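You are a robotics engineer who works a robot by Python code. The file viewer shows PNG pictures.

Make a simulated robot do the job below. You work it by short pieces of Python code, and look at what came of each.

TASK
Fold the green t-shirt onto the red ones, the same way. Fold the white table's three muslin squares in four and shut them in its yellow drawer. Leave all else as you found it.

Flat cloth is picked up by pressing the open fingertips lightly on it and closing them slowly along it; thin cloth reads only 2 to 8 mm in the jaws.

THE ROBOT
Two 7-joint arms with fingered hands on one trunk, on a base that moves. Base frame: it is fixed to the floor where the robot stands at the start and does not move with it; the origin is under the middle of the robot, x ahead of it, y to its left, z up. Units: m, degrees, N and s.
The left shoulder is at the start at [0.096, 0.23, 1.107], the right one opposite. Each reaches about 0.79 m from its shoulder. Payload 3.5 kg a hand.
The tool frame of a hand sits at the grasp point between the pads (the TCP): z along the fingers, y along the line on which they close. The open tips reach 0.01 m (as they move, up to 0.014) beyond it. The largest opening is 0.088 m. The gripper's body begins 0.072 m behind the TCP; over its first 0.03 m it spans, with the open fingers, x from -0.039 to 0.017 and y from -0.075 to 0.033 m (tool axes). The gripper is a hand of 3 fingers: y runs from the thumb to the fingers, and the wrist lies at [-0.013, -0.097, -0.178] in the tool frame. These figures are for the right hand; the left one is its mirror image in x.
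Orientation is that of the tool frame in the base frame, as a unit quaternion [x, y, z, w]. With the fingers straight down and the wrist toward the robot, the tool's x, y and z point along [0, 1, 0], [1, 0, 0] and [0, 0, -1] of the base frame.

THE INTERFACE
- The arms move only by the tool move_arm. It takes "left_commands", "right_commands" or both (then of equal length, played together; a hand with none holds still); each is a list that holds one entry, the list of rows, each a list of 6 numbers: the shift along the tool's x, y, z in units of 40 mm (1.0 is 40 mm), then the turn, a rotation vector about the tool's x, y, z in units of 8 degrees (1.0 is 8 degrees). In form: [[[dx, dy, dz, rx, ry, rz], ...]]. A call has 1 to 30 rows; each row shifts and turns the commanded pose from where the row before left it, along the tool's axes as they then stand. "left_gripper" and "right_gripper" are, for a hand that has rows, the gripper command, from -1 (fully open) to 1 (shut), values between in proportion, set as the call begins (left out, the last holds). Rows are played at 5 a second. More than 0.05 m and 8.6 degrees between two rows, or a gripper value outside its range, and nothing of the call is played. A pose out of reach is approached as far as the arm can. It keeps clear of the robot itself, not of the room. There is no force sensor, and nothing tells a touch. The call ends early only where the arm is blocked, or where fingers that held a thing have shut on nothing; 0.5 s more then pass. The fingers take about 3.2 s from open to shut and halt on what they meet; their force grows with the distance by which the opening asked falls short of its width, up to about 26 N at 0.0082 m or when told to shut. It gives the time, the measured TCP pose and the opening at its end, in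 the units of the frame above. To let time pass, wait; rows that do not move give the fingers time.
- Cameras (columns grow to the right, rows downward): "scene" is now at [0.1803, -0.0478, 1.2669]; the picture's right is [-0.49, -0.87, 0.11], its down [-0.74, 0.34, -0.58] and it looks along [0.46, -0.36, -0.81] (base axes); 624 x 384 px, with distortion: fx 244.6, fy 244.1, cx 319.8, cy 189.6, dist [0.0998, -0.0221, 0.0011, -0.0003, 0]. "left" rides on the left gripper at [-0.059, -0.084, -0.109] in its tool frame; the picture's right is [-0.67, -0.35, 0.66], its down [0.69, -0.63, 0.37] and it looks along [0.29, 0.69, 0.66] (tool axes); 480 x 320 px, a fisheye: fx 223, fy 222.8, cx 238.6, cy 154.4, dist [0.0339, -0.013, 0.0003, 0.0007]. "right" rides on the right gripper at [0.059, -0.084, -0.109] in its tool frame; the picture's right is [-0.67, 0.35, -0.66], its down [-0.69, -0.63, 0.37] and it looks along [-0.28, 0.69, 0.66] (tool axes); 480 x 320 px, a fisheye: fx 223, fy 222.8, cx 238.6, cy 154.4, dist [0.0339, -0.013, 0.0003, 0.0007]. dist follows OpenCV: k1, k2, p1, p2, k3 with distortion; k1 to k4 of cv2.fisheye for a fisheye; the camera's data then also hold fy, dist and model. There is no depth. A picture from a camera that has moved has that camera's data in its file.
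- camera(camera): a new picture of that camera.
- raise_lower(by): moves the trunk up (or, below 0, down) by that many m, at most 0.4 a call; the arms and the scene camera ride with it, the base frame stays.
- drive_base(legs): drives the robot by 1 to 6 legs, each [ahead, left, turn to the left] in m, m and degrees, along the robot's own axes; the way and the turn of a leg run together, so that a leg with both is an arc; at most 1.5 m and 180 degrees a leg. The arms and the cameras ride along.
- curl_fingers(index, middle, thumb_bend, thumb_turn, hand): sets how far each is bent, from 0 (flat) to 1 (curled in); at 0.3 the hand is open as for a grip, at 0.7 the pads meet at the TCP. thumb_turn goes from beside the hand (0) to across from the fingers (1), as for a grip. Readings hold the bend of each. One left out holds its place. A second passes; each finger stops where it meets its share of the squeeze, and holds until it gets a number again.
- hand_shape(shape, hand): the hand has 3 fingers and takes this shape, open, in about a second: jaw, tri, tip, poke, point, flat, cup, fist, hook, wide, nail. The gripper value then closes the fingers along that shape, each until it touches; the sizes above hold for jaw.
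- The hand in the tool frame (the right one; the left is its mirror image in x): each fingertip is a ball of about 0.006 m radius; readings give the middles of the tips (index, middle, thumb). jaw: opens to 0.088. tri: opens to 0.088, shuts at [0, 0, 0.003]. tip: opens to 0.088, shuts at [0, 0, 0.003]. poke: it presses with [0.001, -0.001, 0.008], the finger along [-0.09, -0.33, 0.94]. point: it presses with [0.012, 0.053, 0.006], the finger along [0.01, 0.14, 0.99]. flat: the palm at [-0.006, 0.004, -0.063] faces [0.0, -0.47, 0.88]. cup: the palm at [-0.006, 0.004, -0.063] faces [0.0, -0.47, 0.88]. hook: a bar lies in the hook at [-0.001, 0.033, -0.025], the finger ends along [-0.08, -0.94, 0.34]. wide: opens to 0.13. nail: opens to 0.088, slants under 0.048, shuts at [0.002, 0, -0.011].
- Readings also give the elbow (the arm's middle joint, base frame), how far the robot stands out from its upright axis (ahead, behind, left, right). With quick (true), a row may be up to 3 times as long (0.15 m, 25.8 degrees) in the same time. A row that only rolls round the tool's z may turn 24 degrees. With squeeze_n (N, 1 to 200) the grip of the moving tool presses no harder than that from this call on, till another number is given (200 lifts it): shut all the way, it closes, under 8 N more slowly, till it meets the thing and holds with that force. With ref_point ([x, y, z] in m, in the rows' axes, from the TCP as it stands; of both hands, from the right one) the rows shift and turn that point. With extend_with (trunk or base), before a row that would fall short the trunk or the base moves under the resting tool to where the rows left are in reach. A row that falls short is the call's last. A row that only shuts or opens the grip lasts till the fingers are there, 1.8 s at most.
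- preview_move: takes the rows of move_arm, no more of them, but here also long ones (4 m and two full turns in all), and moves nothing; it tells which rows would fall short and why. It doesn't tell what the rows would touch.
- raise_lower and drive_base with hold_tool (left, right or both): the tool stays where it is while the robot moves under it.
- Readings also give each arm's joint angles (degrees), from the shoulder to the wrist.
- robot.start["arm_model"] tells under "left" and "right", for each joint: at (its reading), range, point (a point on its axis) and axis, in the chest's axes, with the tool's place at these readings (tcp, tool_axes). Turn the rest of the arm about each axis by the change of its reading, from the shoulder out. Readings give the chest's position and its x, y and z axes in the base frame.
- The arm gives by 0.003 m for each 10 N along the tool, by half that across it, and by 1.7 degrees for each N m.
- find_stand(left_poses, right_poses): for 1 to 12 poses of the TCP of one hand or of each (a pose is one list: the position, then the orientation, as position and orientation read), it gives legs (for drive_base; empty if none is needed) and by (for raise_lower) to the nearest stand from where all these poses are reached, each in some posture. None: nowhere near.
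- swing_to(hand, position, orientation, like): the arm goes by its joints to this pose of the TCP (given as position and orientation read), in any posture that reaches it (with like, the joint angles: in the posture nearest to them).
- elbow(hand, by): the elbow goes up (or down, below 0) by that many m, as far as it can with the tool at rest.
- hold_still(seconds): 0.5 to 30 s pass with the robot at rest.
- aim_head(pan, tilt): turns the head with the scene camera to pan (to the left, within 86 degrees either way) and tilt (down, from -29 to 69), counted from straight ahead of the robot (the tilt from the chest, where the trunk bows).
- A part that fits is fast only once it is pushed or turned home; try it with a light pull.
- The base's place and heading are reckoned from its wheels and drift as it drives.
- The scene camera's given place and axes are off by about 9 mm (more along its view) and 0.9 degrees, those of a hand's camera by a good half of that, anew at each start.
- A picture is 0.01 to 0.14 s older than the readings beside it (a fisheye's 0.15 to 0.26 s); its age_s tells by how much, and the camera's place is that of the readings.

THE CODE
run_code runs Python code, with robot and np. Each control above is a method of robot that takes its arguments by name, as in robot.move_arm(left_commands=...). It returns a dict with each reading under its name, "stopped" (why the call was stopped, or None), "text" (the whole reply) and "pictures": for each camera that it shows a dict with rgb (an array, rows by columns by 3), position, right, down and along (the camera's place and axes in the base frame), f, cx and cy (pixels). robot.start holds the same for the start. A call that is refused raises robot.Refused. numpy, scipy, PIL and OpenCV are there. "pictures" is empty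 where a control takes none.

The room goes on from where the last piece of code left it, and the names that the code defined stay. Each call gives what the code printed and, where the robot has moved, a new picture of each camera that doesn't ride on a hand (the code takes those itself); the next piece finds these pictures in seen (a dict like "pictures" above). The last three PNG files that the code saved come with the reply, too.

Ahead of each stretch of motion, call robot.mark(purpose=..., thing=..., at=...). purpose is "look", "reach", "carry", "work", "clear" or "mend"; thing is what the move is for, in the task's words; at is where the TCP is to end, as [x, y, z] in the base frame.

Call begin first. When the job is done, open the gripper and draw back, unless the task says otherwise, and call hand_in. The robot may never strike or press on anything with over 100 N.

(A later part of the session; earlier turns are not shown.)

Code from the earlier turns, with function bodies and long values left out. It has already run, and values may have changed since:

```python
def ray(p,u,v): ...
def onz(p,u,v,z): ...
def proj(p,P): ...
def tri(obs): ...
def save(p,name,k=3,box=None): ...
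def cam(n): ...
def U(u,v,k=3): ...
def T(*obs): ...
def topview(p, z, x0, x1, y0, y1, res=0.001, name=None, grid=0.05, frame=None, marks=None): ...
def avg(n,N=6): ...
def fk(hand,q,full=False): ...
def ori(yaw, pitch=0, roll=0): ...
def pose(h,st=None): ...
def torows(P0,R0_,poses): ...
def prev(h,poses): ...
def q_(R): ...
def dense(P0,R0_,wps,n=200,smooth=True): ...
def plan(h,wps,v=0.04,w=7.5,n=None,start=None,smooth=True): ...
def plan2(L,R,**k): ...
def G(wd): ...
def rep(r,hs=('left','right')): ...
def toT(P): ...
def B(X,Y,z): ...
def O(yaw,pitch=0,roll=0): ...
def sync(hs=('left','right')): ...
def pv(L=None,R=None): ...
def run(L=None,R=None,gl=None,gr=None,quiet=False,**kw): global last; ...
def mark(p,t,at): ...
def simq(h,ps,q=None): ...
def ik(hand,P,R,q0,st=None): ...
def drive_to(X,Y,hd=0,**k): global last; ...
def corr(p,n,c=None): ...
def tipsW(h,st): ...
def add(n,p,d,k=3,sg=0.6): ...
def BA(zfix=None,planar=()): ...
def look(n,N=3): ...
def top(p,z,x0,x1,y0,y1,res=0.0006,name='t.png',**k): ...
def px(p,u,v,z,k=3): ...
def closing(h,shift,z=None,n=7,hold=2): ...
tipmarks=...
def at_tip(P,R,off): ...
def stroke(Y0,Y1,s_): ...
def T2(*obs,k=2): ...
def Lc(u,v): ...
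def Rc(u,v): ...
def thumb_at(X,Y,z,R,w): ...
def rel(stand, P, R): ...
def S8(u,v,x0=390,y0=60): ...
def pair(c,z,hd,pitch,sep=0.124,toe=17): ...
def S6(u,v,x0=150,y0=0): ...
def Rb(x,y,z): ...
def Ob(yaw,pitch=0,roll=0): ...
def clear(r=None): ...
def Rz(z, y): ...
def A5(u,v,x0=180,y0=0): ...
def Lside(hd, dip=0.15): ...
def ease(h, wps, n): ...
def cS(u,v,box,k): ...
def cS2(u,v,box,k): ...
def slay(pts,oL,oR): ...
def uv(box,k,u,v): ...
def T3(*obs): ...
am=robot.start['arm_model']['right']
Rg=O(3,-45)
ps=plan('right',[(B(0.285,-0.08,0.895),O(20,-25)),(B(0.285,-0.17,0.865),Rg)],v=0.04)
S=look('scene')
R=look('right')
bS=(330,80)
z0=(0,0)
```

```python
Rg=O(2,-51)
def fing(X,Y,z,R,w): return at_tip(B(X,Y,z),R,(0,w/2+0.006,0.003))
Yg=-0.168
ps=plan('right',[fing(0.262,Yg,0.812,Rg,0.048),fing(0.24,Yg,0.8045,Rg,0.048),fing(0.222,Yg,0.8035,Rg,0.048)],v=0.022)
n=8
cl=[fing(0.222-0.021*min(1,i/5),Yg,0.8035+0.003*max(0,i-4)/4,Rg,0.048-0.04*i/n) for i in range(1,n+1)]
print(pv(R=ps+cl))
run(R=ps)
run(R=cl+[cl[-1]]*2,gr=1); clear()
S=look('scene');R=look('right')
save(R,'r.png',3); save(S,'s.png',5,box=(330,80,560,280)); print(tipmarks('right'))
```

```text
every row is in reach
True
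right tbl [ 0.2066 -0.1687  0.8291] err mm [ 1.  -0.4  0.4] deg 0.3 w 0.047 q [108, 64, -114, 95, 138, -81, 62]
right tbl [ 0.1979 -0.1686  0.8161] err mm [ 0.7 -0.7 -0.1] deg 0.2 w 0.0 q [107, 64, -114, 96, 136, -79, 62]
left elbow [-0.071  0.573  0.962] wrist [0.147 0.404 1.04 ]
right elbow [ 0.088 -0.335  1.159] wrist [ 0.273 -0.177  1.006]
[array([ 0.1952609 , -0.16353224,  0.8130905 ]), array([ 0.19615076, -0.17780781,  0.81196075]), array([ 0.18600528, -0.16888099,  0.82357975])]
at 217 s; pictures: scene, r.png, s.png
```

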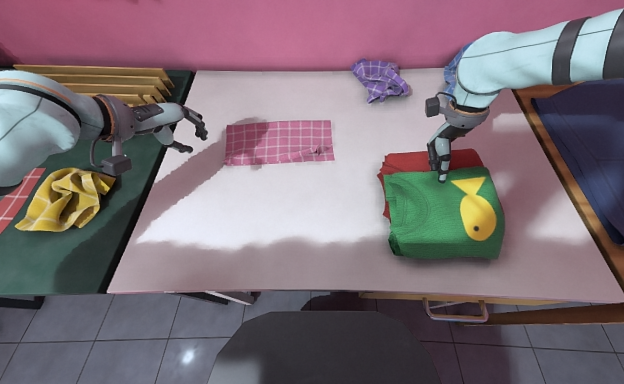

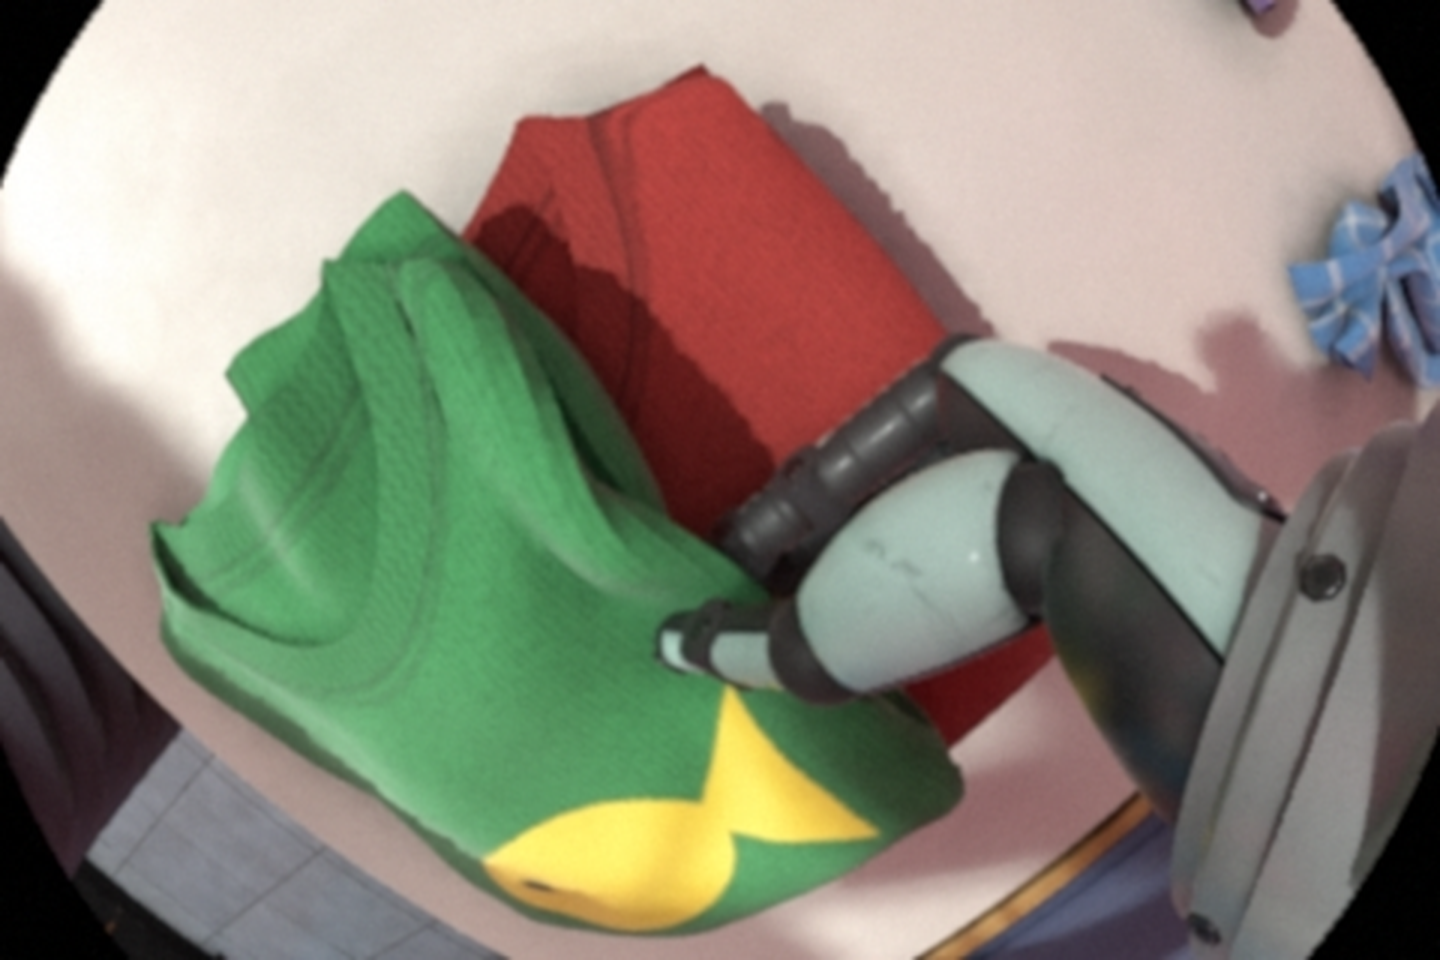

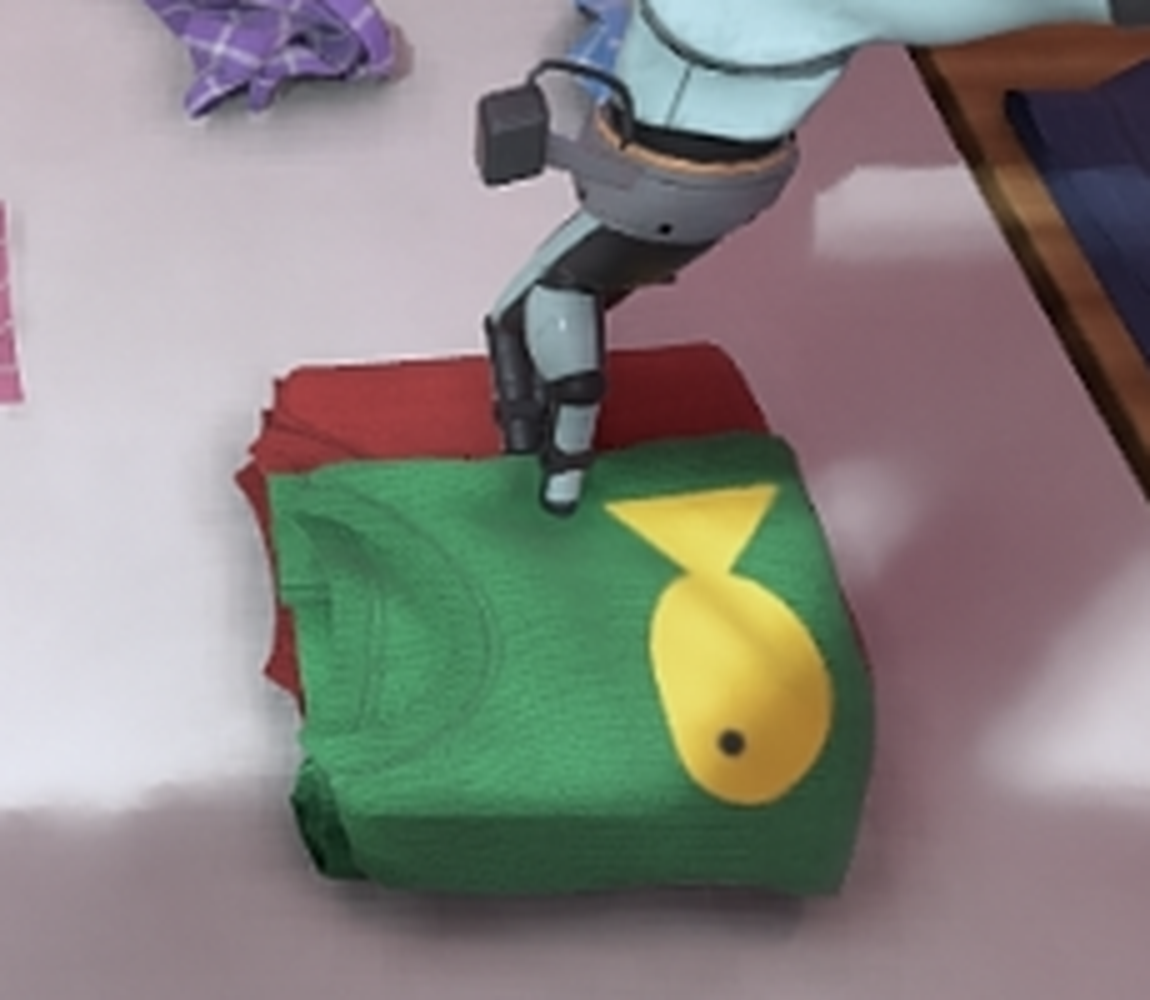

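```python
mark('mend','green t-shirt',B(0.265,-0.174,0.822))
ps=plan('right',[(B(0.206,-0.169,0.826),Rg),(B(0.232,-0.171,0.829),Rg)],v=0.012)
run(R=ps); clear()
S=look('scene');R=look('right')
save(R,'r.png',3); save(S,'s.png',5,box=(330,80,560,280))
```

```text
right tbl [ 0.232  -0.1711  0.8283] err mm [-0.1 -0.1 -0.7] deg 0.1 w 0.0 q [106, 61, -112, 87, 141, -84, 59]
left elbow [-0.071  0.573  0.962] wrist [0.147 0.403 1.04 ]
right elbow [ 0.099 -0.322  1.156] wrist [ 0.307 -0.18   1.018]
at 218 s; pictures: scene, r.png, s.png
```

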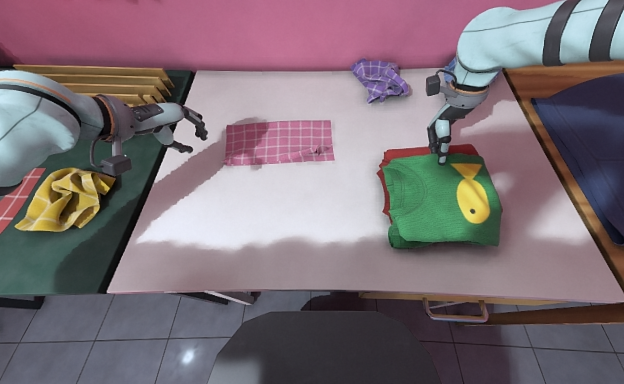

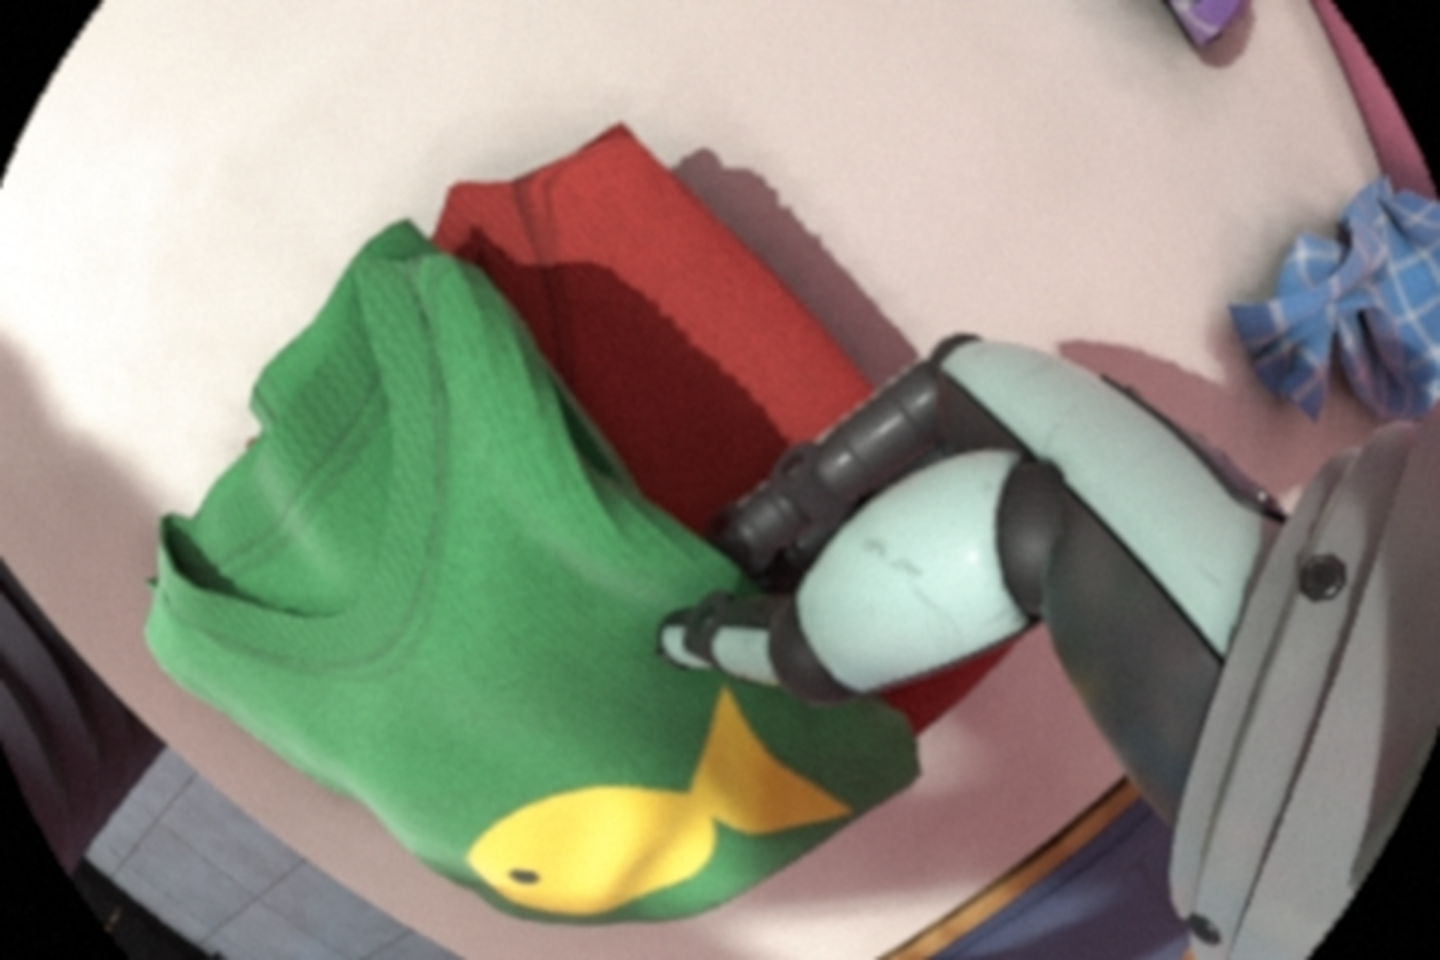

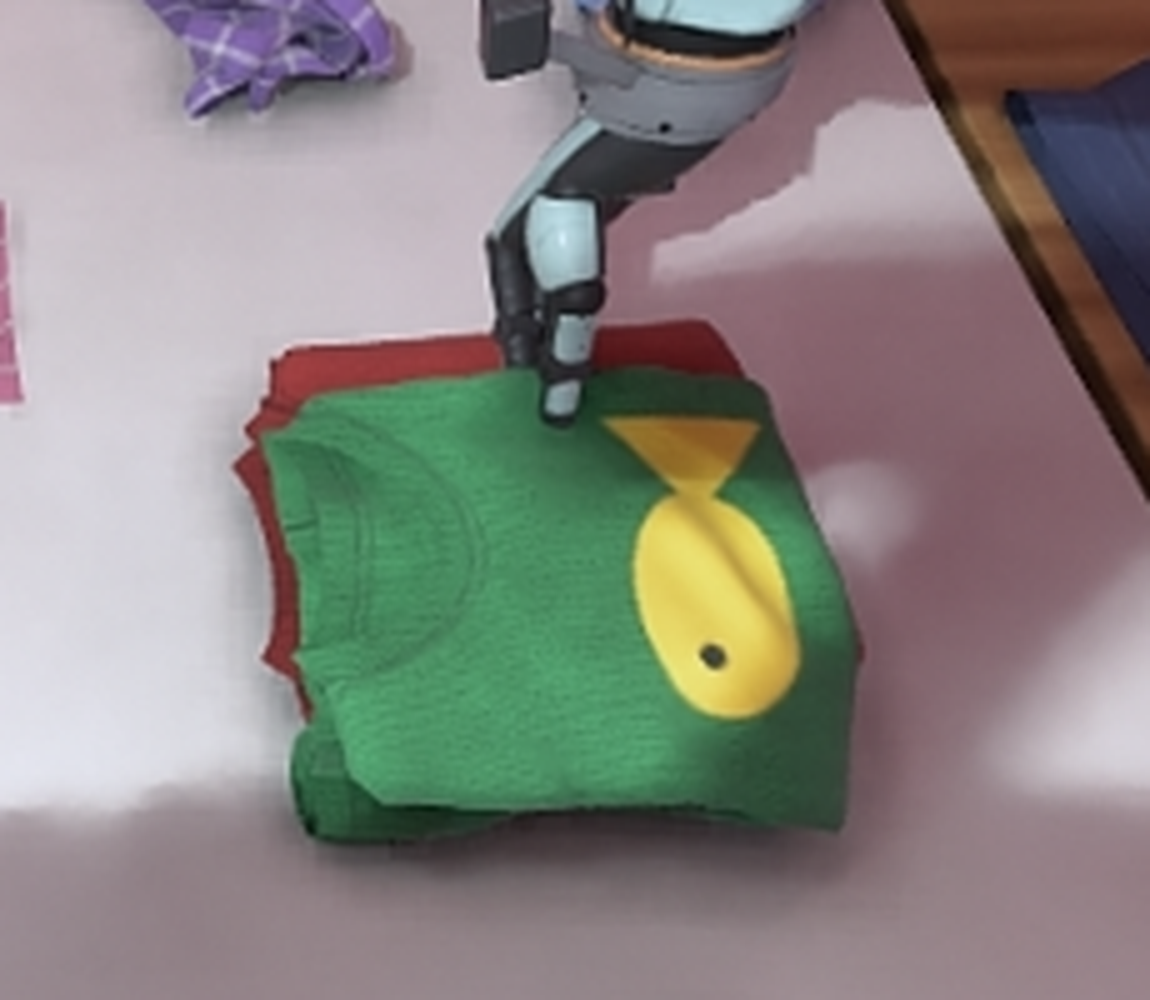

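```python
ps=plan('right',[(B(0.25,-0.173,0.842),Rg),(B(0.268,-0.175,0.843),Rg)],v=0.012)
run(R=ps); clear()
S=look('scene');R=look('right');L=look('left')
save(R,'r.png',3); save(S,'s.png',5,box=(330,80,560,280)); save(L,'l.png',3)
```

```text
right tbl [ 0.2689 -0.1752  0.8427] err mm [ 0.8 -0.4 -0.3] deg 0.1 w 0.0 q [107, 56, -112, 75, 147, -89, 54]
left elbow [-0.072  0.573  0.963] wrist [0.147 0.404 1.04 ]
right elbow [ 0.111 -0.302  1.153] wrist [ 0.344 -0.184  1.033]
at 219 s; pictures: scene, r.png, s.png, l.png
```

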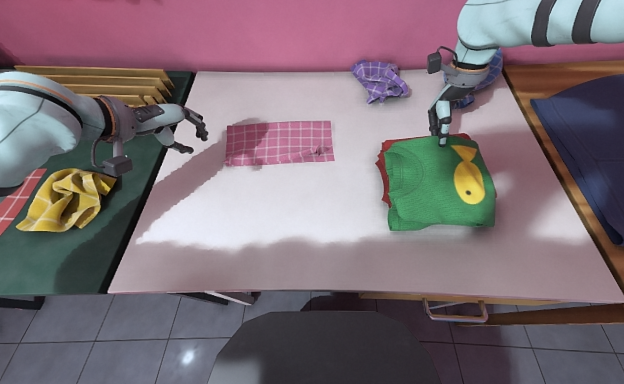

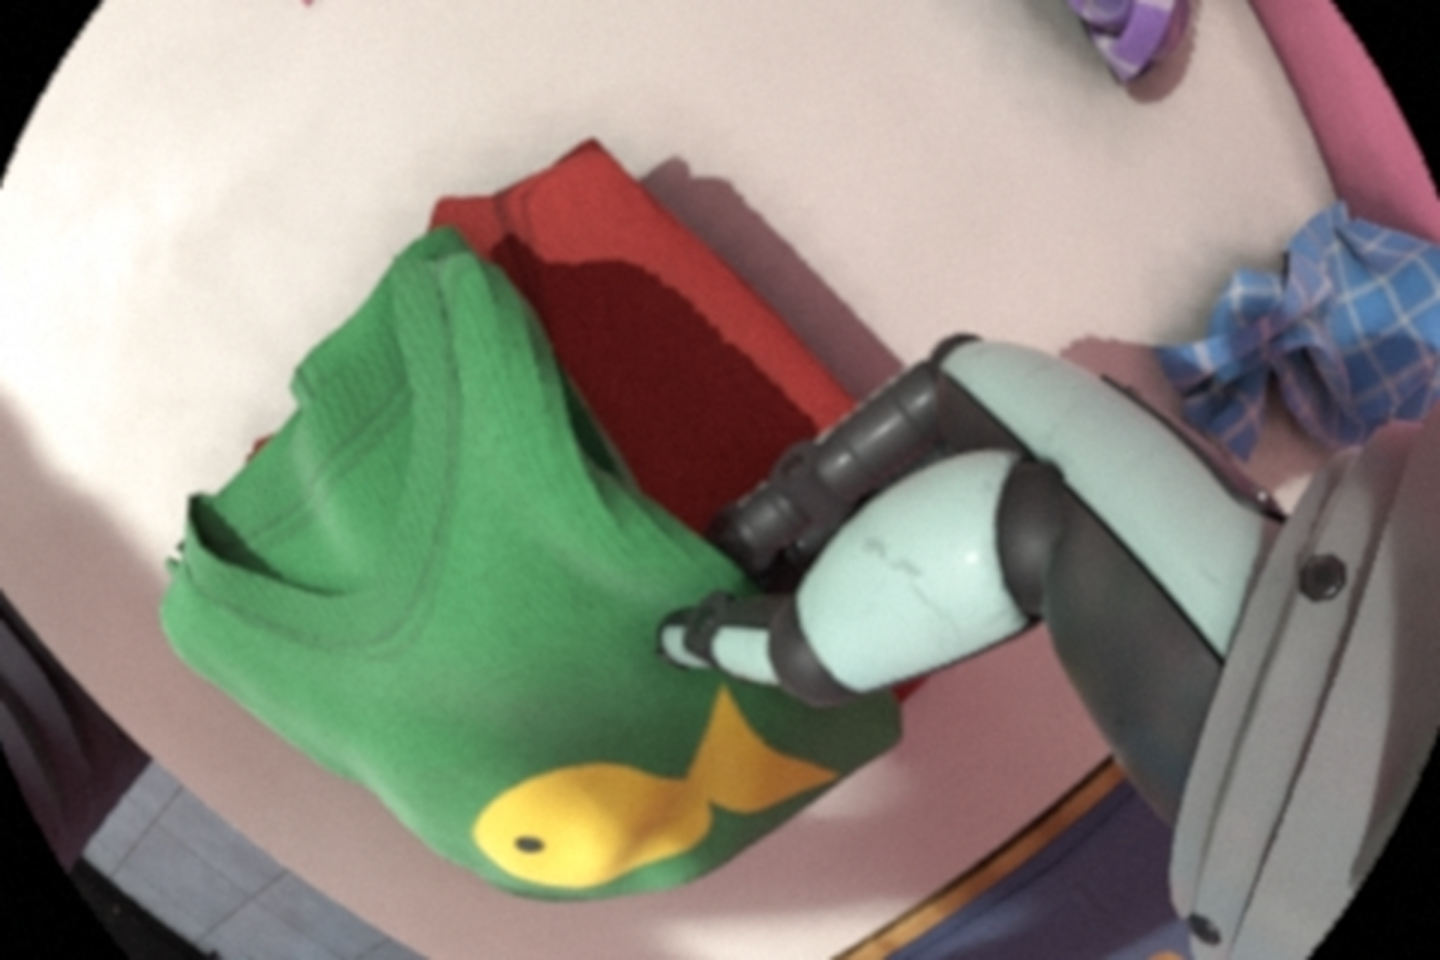

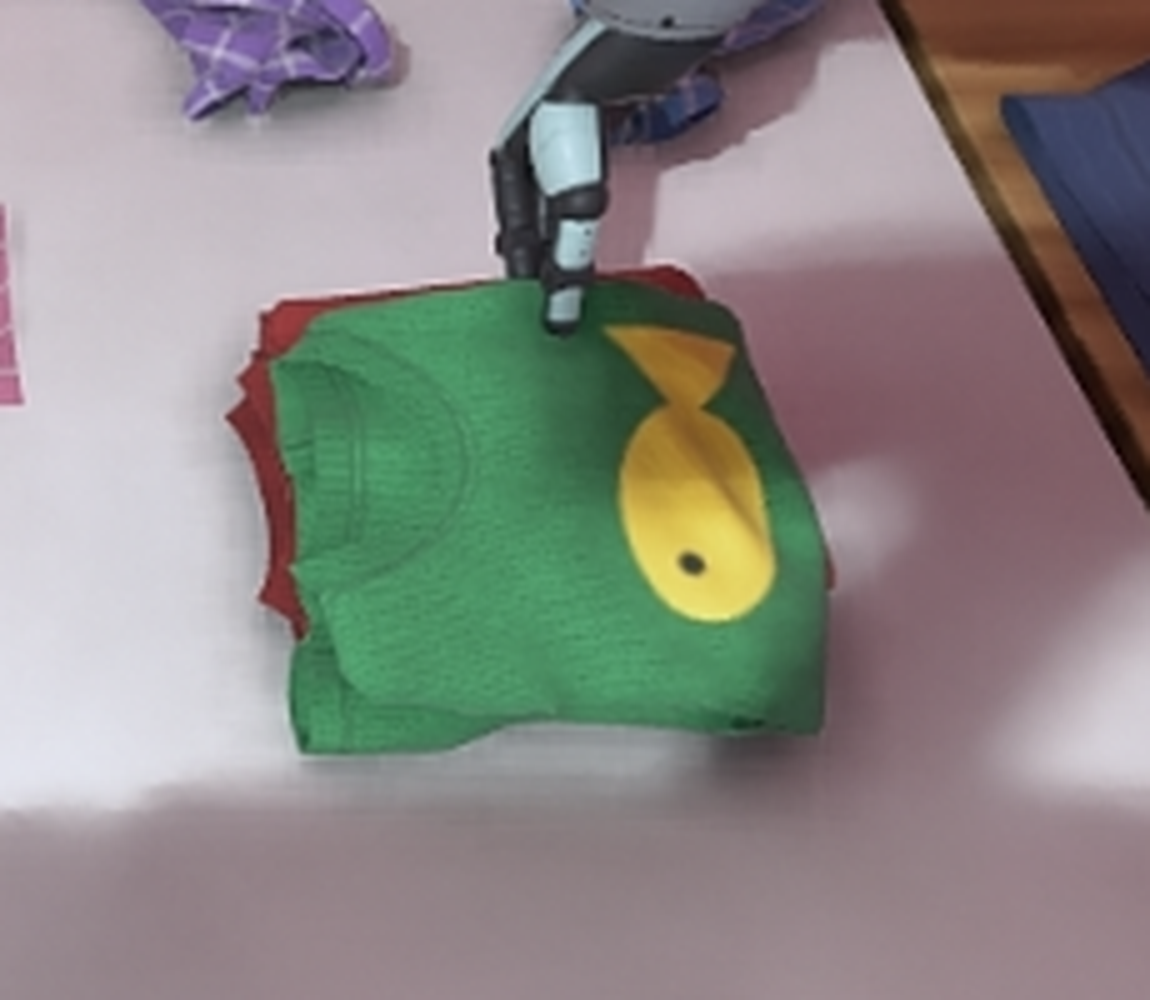

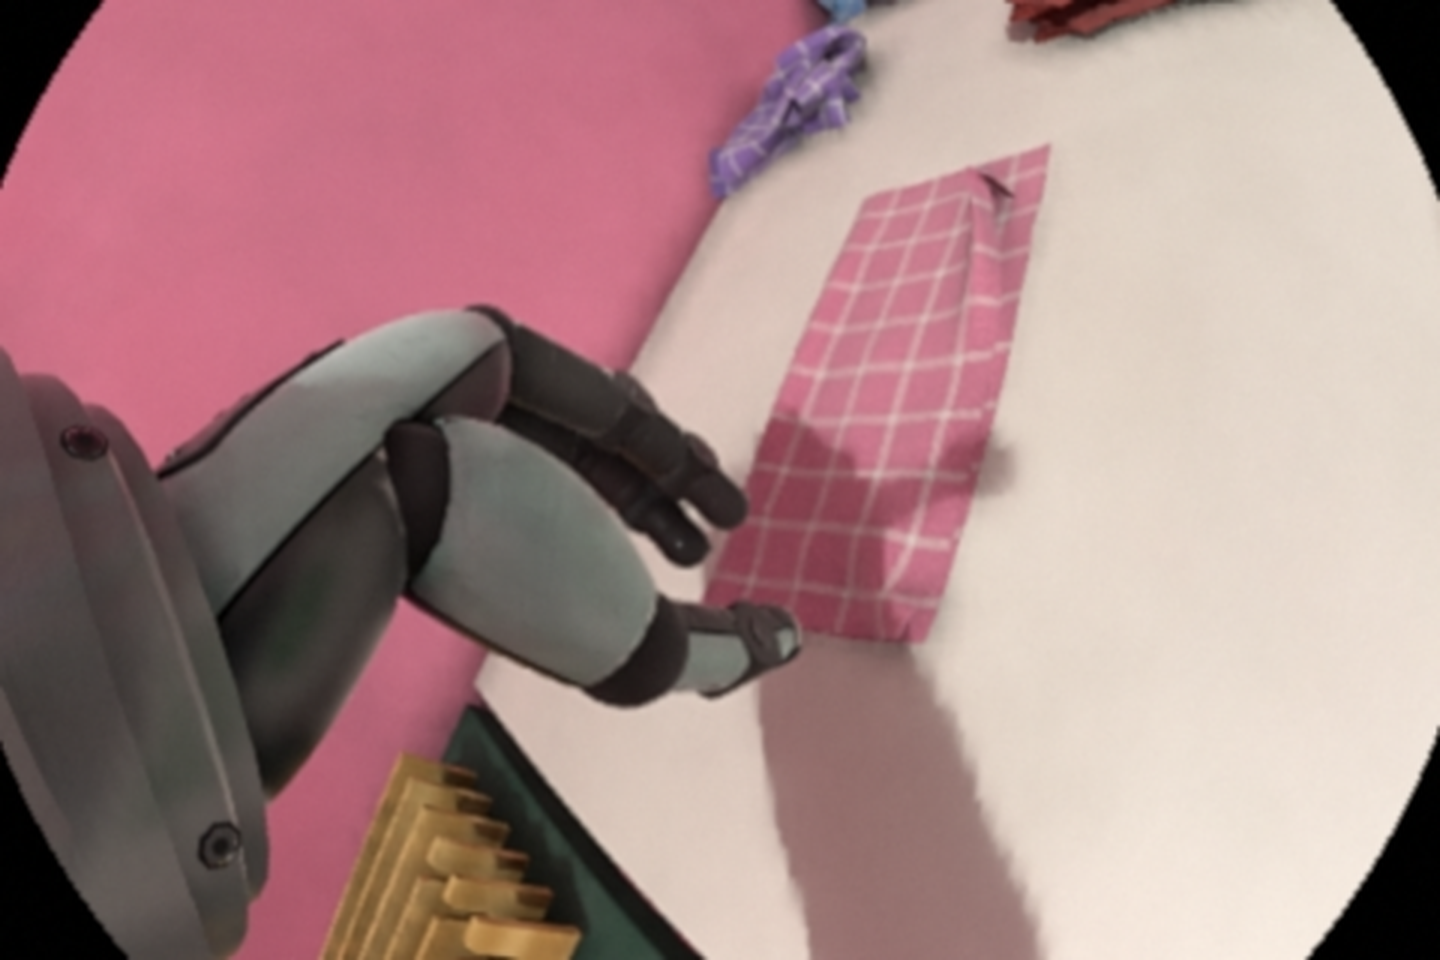

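```python
top(R,0.797,0.05,0.38,-0.33,-0.02,res=0.0004,name='t.png')
top(S,0.797,0.05,0.38,-0.33,-0.02,res=0.0004,name='t2.png')
print('red FL',T3((R,z0,3,594,141),(S,bS,5,277,301)))
print('green FL',T3((R,z0,3,440,228),(S,bS,5,272,361)))
for yaw,pit,Y in ((-85,30,-0.12),(-78,30,-0.125),(-70,25,-0.125),(-85,38,-0.14)):
    Rl=O(yaw,pit)
    ps=plan('left',[(B(0.31,0.10,0.88),O(-60,22)),(B(0.345,Y+0.03,0.83),Rl),(B(0.34,Y,0.776),Rl)],v=0.045)
    print(yaw,pit,Y,len(ps)); pv(L=ps); simq('left',ps)
```

```text
red FL (array([ 0.3194, -0.0783,  0.7981]), array([0.0008, 0.0008]))
green FL (array([ 0.2758, -0.0694,  0.8076]), array([0.0002, 0.0002]))
-85 30 -0.12 11
left hand would fall short: row 11 (row 11: the arm is stretched; short by 0.006 m and 0.0 degrees; the last pose is in reach with the trunk moved by -0.15 m; with extend_with the robot looks for a place from which the rows are in reach)
left [ 81.  -8. -25.  14. 117. -60. -75.] 0.0018 [ 0.81 -0.11  0.98]
-78 30 -0.125 12
every row is in reach
left [ 71.  -6. -24.  33.  99. -51. -59.] 0.0 [ 0.81 -0.09  0.93]
-70 25 -0.125 12
every row is in reach
left [ 69.  -3. -35.  45.  82. -44. -35.] 0.0 [ 0.81 -0.07  0.92]
-85 38 -0.14 12
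left hand would fall short: row 12 (row 12: the arm is stretched; short by 0.032 m and 0.0 degrees; the last pose is in reach with the trunk moved by -0.15 m; with extend_with the robot looks for a place from which the rows are in reach)
left [ 81.  -6. -54.  14. 158. -54. -89.] 0.0087 [ 0.81 -0.11  0.97]
at 219 s; pictures: scene, t.png, t2.png
```

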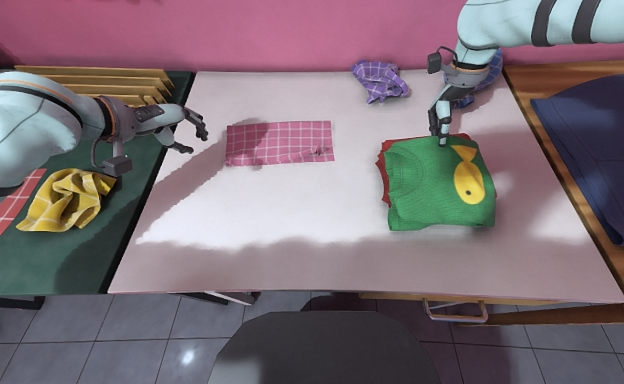

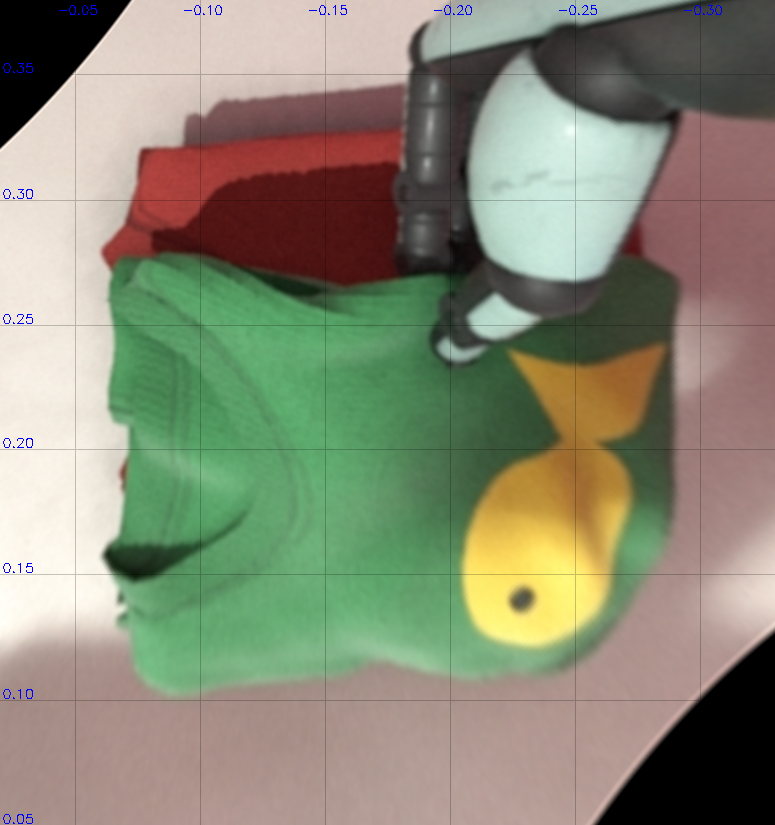

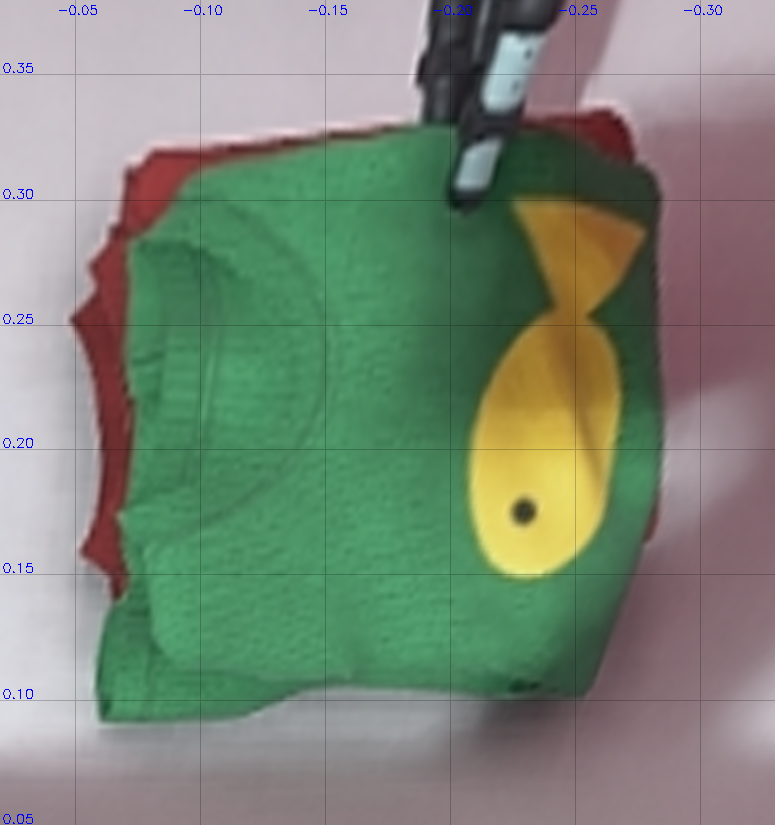

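```python
Rl=O(-78,30)
pl=plan('left',[(B(0.31,0.10,0.885),O(-60,22)),(B(0.352,-0.085,0.83),Rl),(B(0.345,-0.118,0.785),Rl),(B(0.340,-0.122,0.775),Rl)],v=0.04)
mark('mend','red t-shirts',B(0.34,-0.122,0.775))
if pv(L=pl):
    run(L=pl,gl=G(0.004)); clear()
    Rg2=O(4,-38)
    pr=plan('right',[(B(0.292,-0.177,0.838),O(3,-44)),(B(0.312,-0.178,0.832),Rg2)],v=0.011)
    print(pv(R=pr))
S=look('scene');R=look('right');L=look('left')
save(R,'r.png',3); save(S,'s.png',5,box=(330,80,560,280)); save(L,'l.png',3)
```

```text
every row is in reach
left tbl [ 0.3412 -0.1239  0.774 ] err mm [ 0.7 -2.1 -1. ] deg 0.5 w 0.0056 q [72, -3, -34, 36, 106, -49, -58]
left elbow [0.088 0.214 0.934] wrist [0.317 0.048 0.884]
right elbow [ 0.111 -0.304  1.152] wrist [ 0.344 -0.185  1.032]
every row is in reach
True
at 222 s; pictures: scene, r.png, s.png, l.png
```

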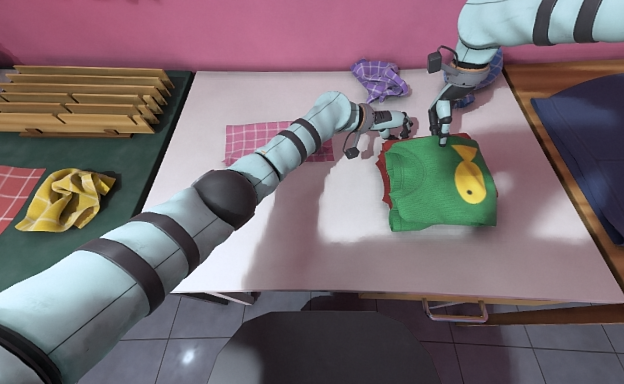

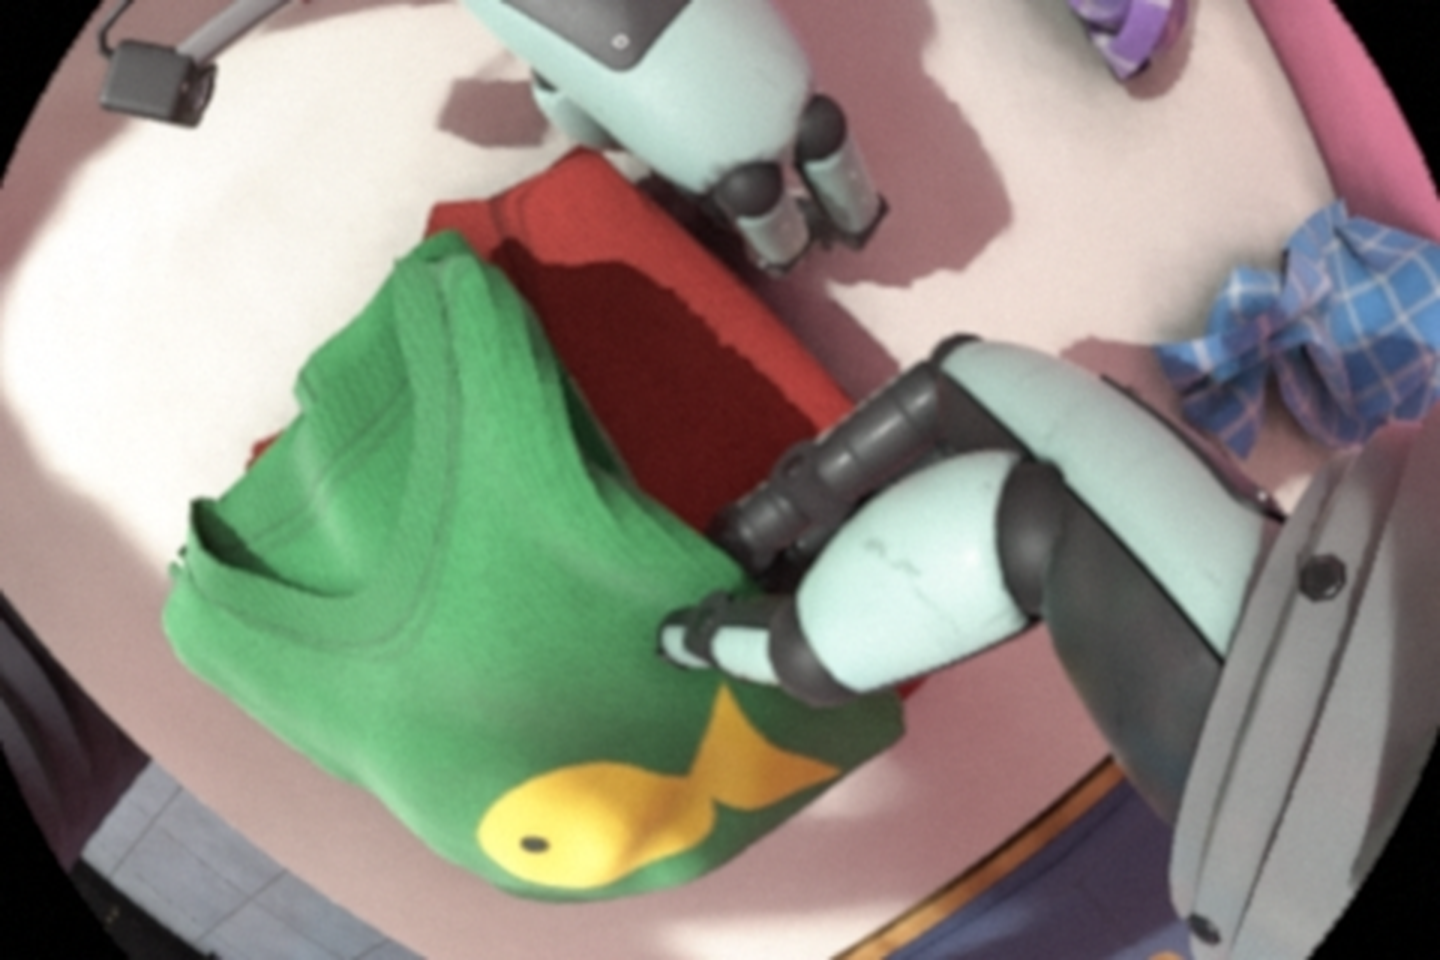

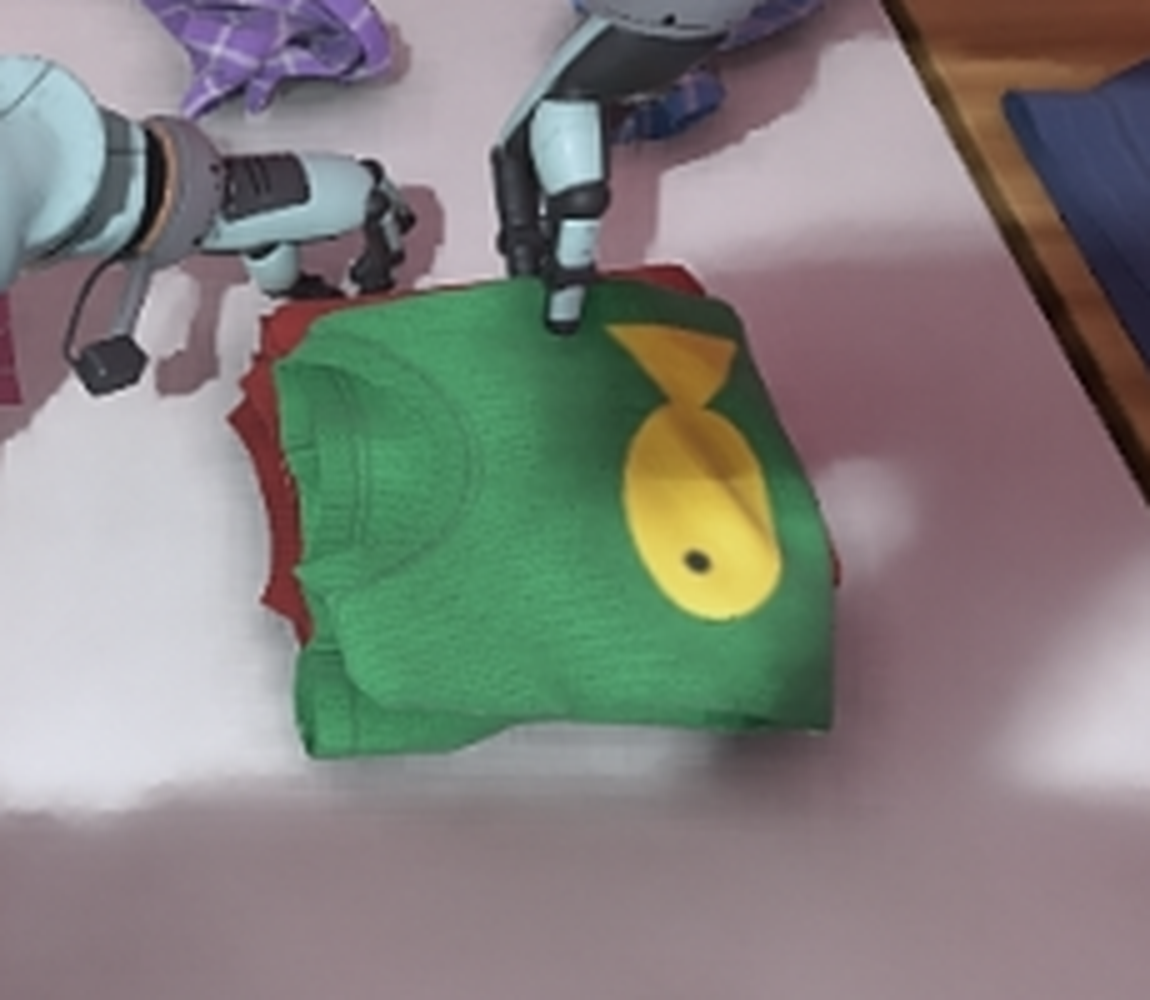

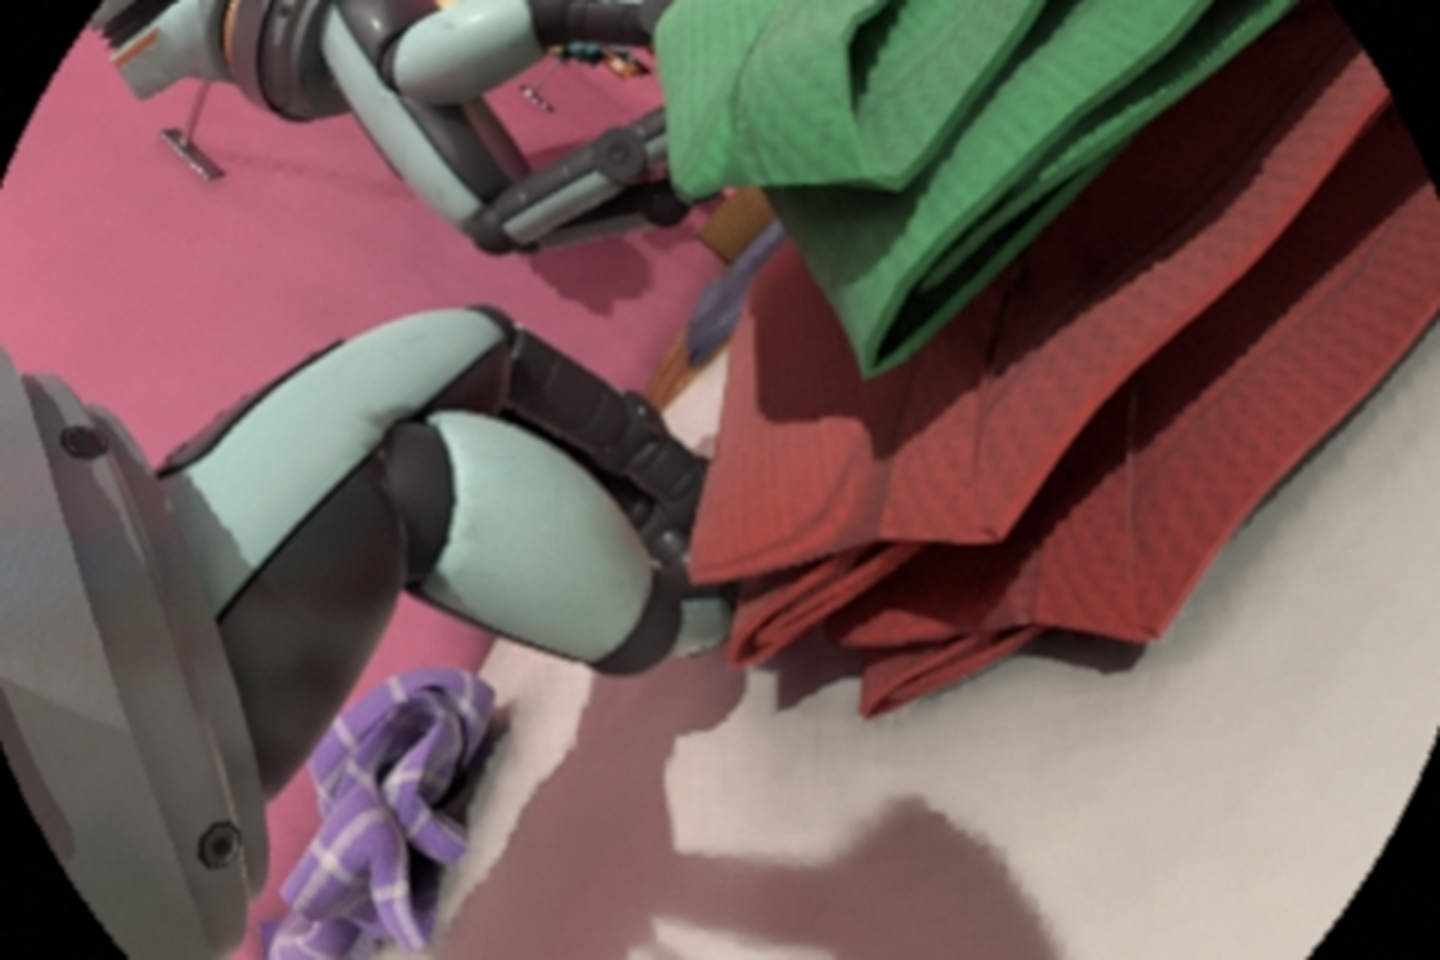

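```python
mark('mend','green t-shirt',B(0.312,-0.178,0.832))
pr=plan('right',[(B(0.29,-0.177,0.840),O(3,-44)),(B(0.308,-0.178,0.834),Rg2)],n=5)
pl=plan('left',[(B(0.334,-0.128,0.775),Rl)],n=3)
run(L=pl,R=pr); clear()
S=look('scene');R=look('right');L=look('left')
save(R,'r.png',3); top(S,0.797,0.05,0.38,-0.33,-0.02,res=0.0004,name='t2.png'); save(L,'l.png',3)
```

```text
left tbl [ 0.3347 -0.1281  0.7733] err mm [ 0.7 -0.3 -1.7] deg 0.5 w 0.003 q [72, -1, -41, 40, 109, -44, -56]
right tbl [ 0.3081 -0.1781  0.8329] err mm [ 0.1 -0.1 -1.1] deg 0.2 w 0.0 q [106, 58, -110, 77, 134, -76, 51]
left elbow [0.09  0.223 0.932] wrist [0.309 0.044 0.882]
right elbow [ 0.108 -0.312  1.151] wrist [ 0.34  -0.188  1.036]
at 225 s; pictures: scene, r.png, t2.png, l.png
```

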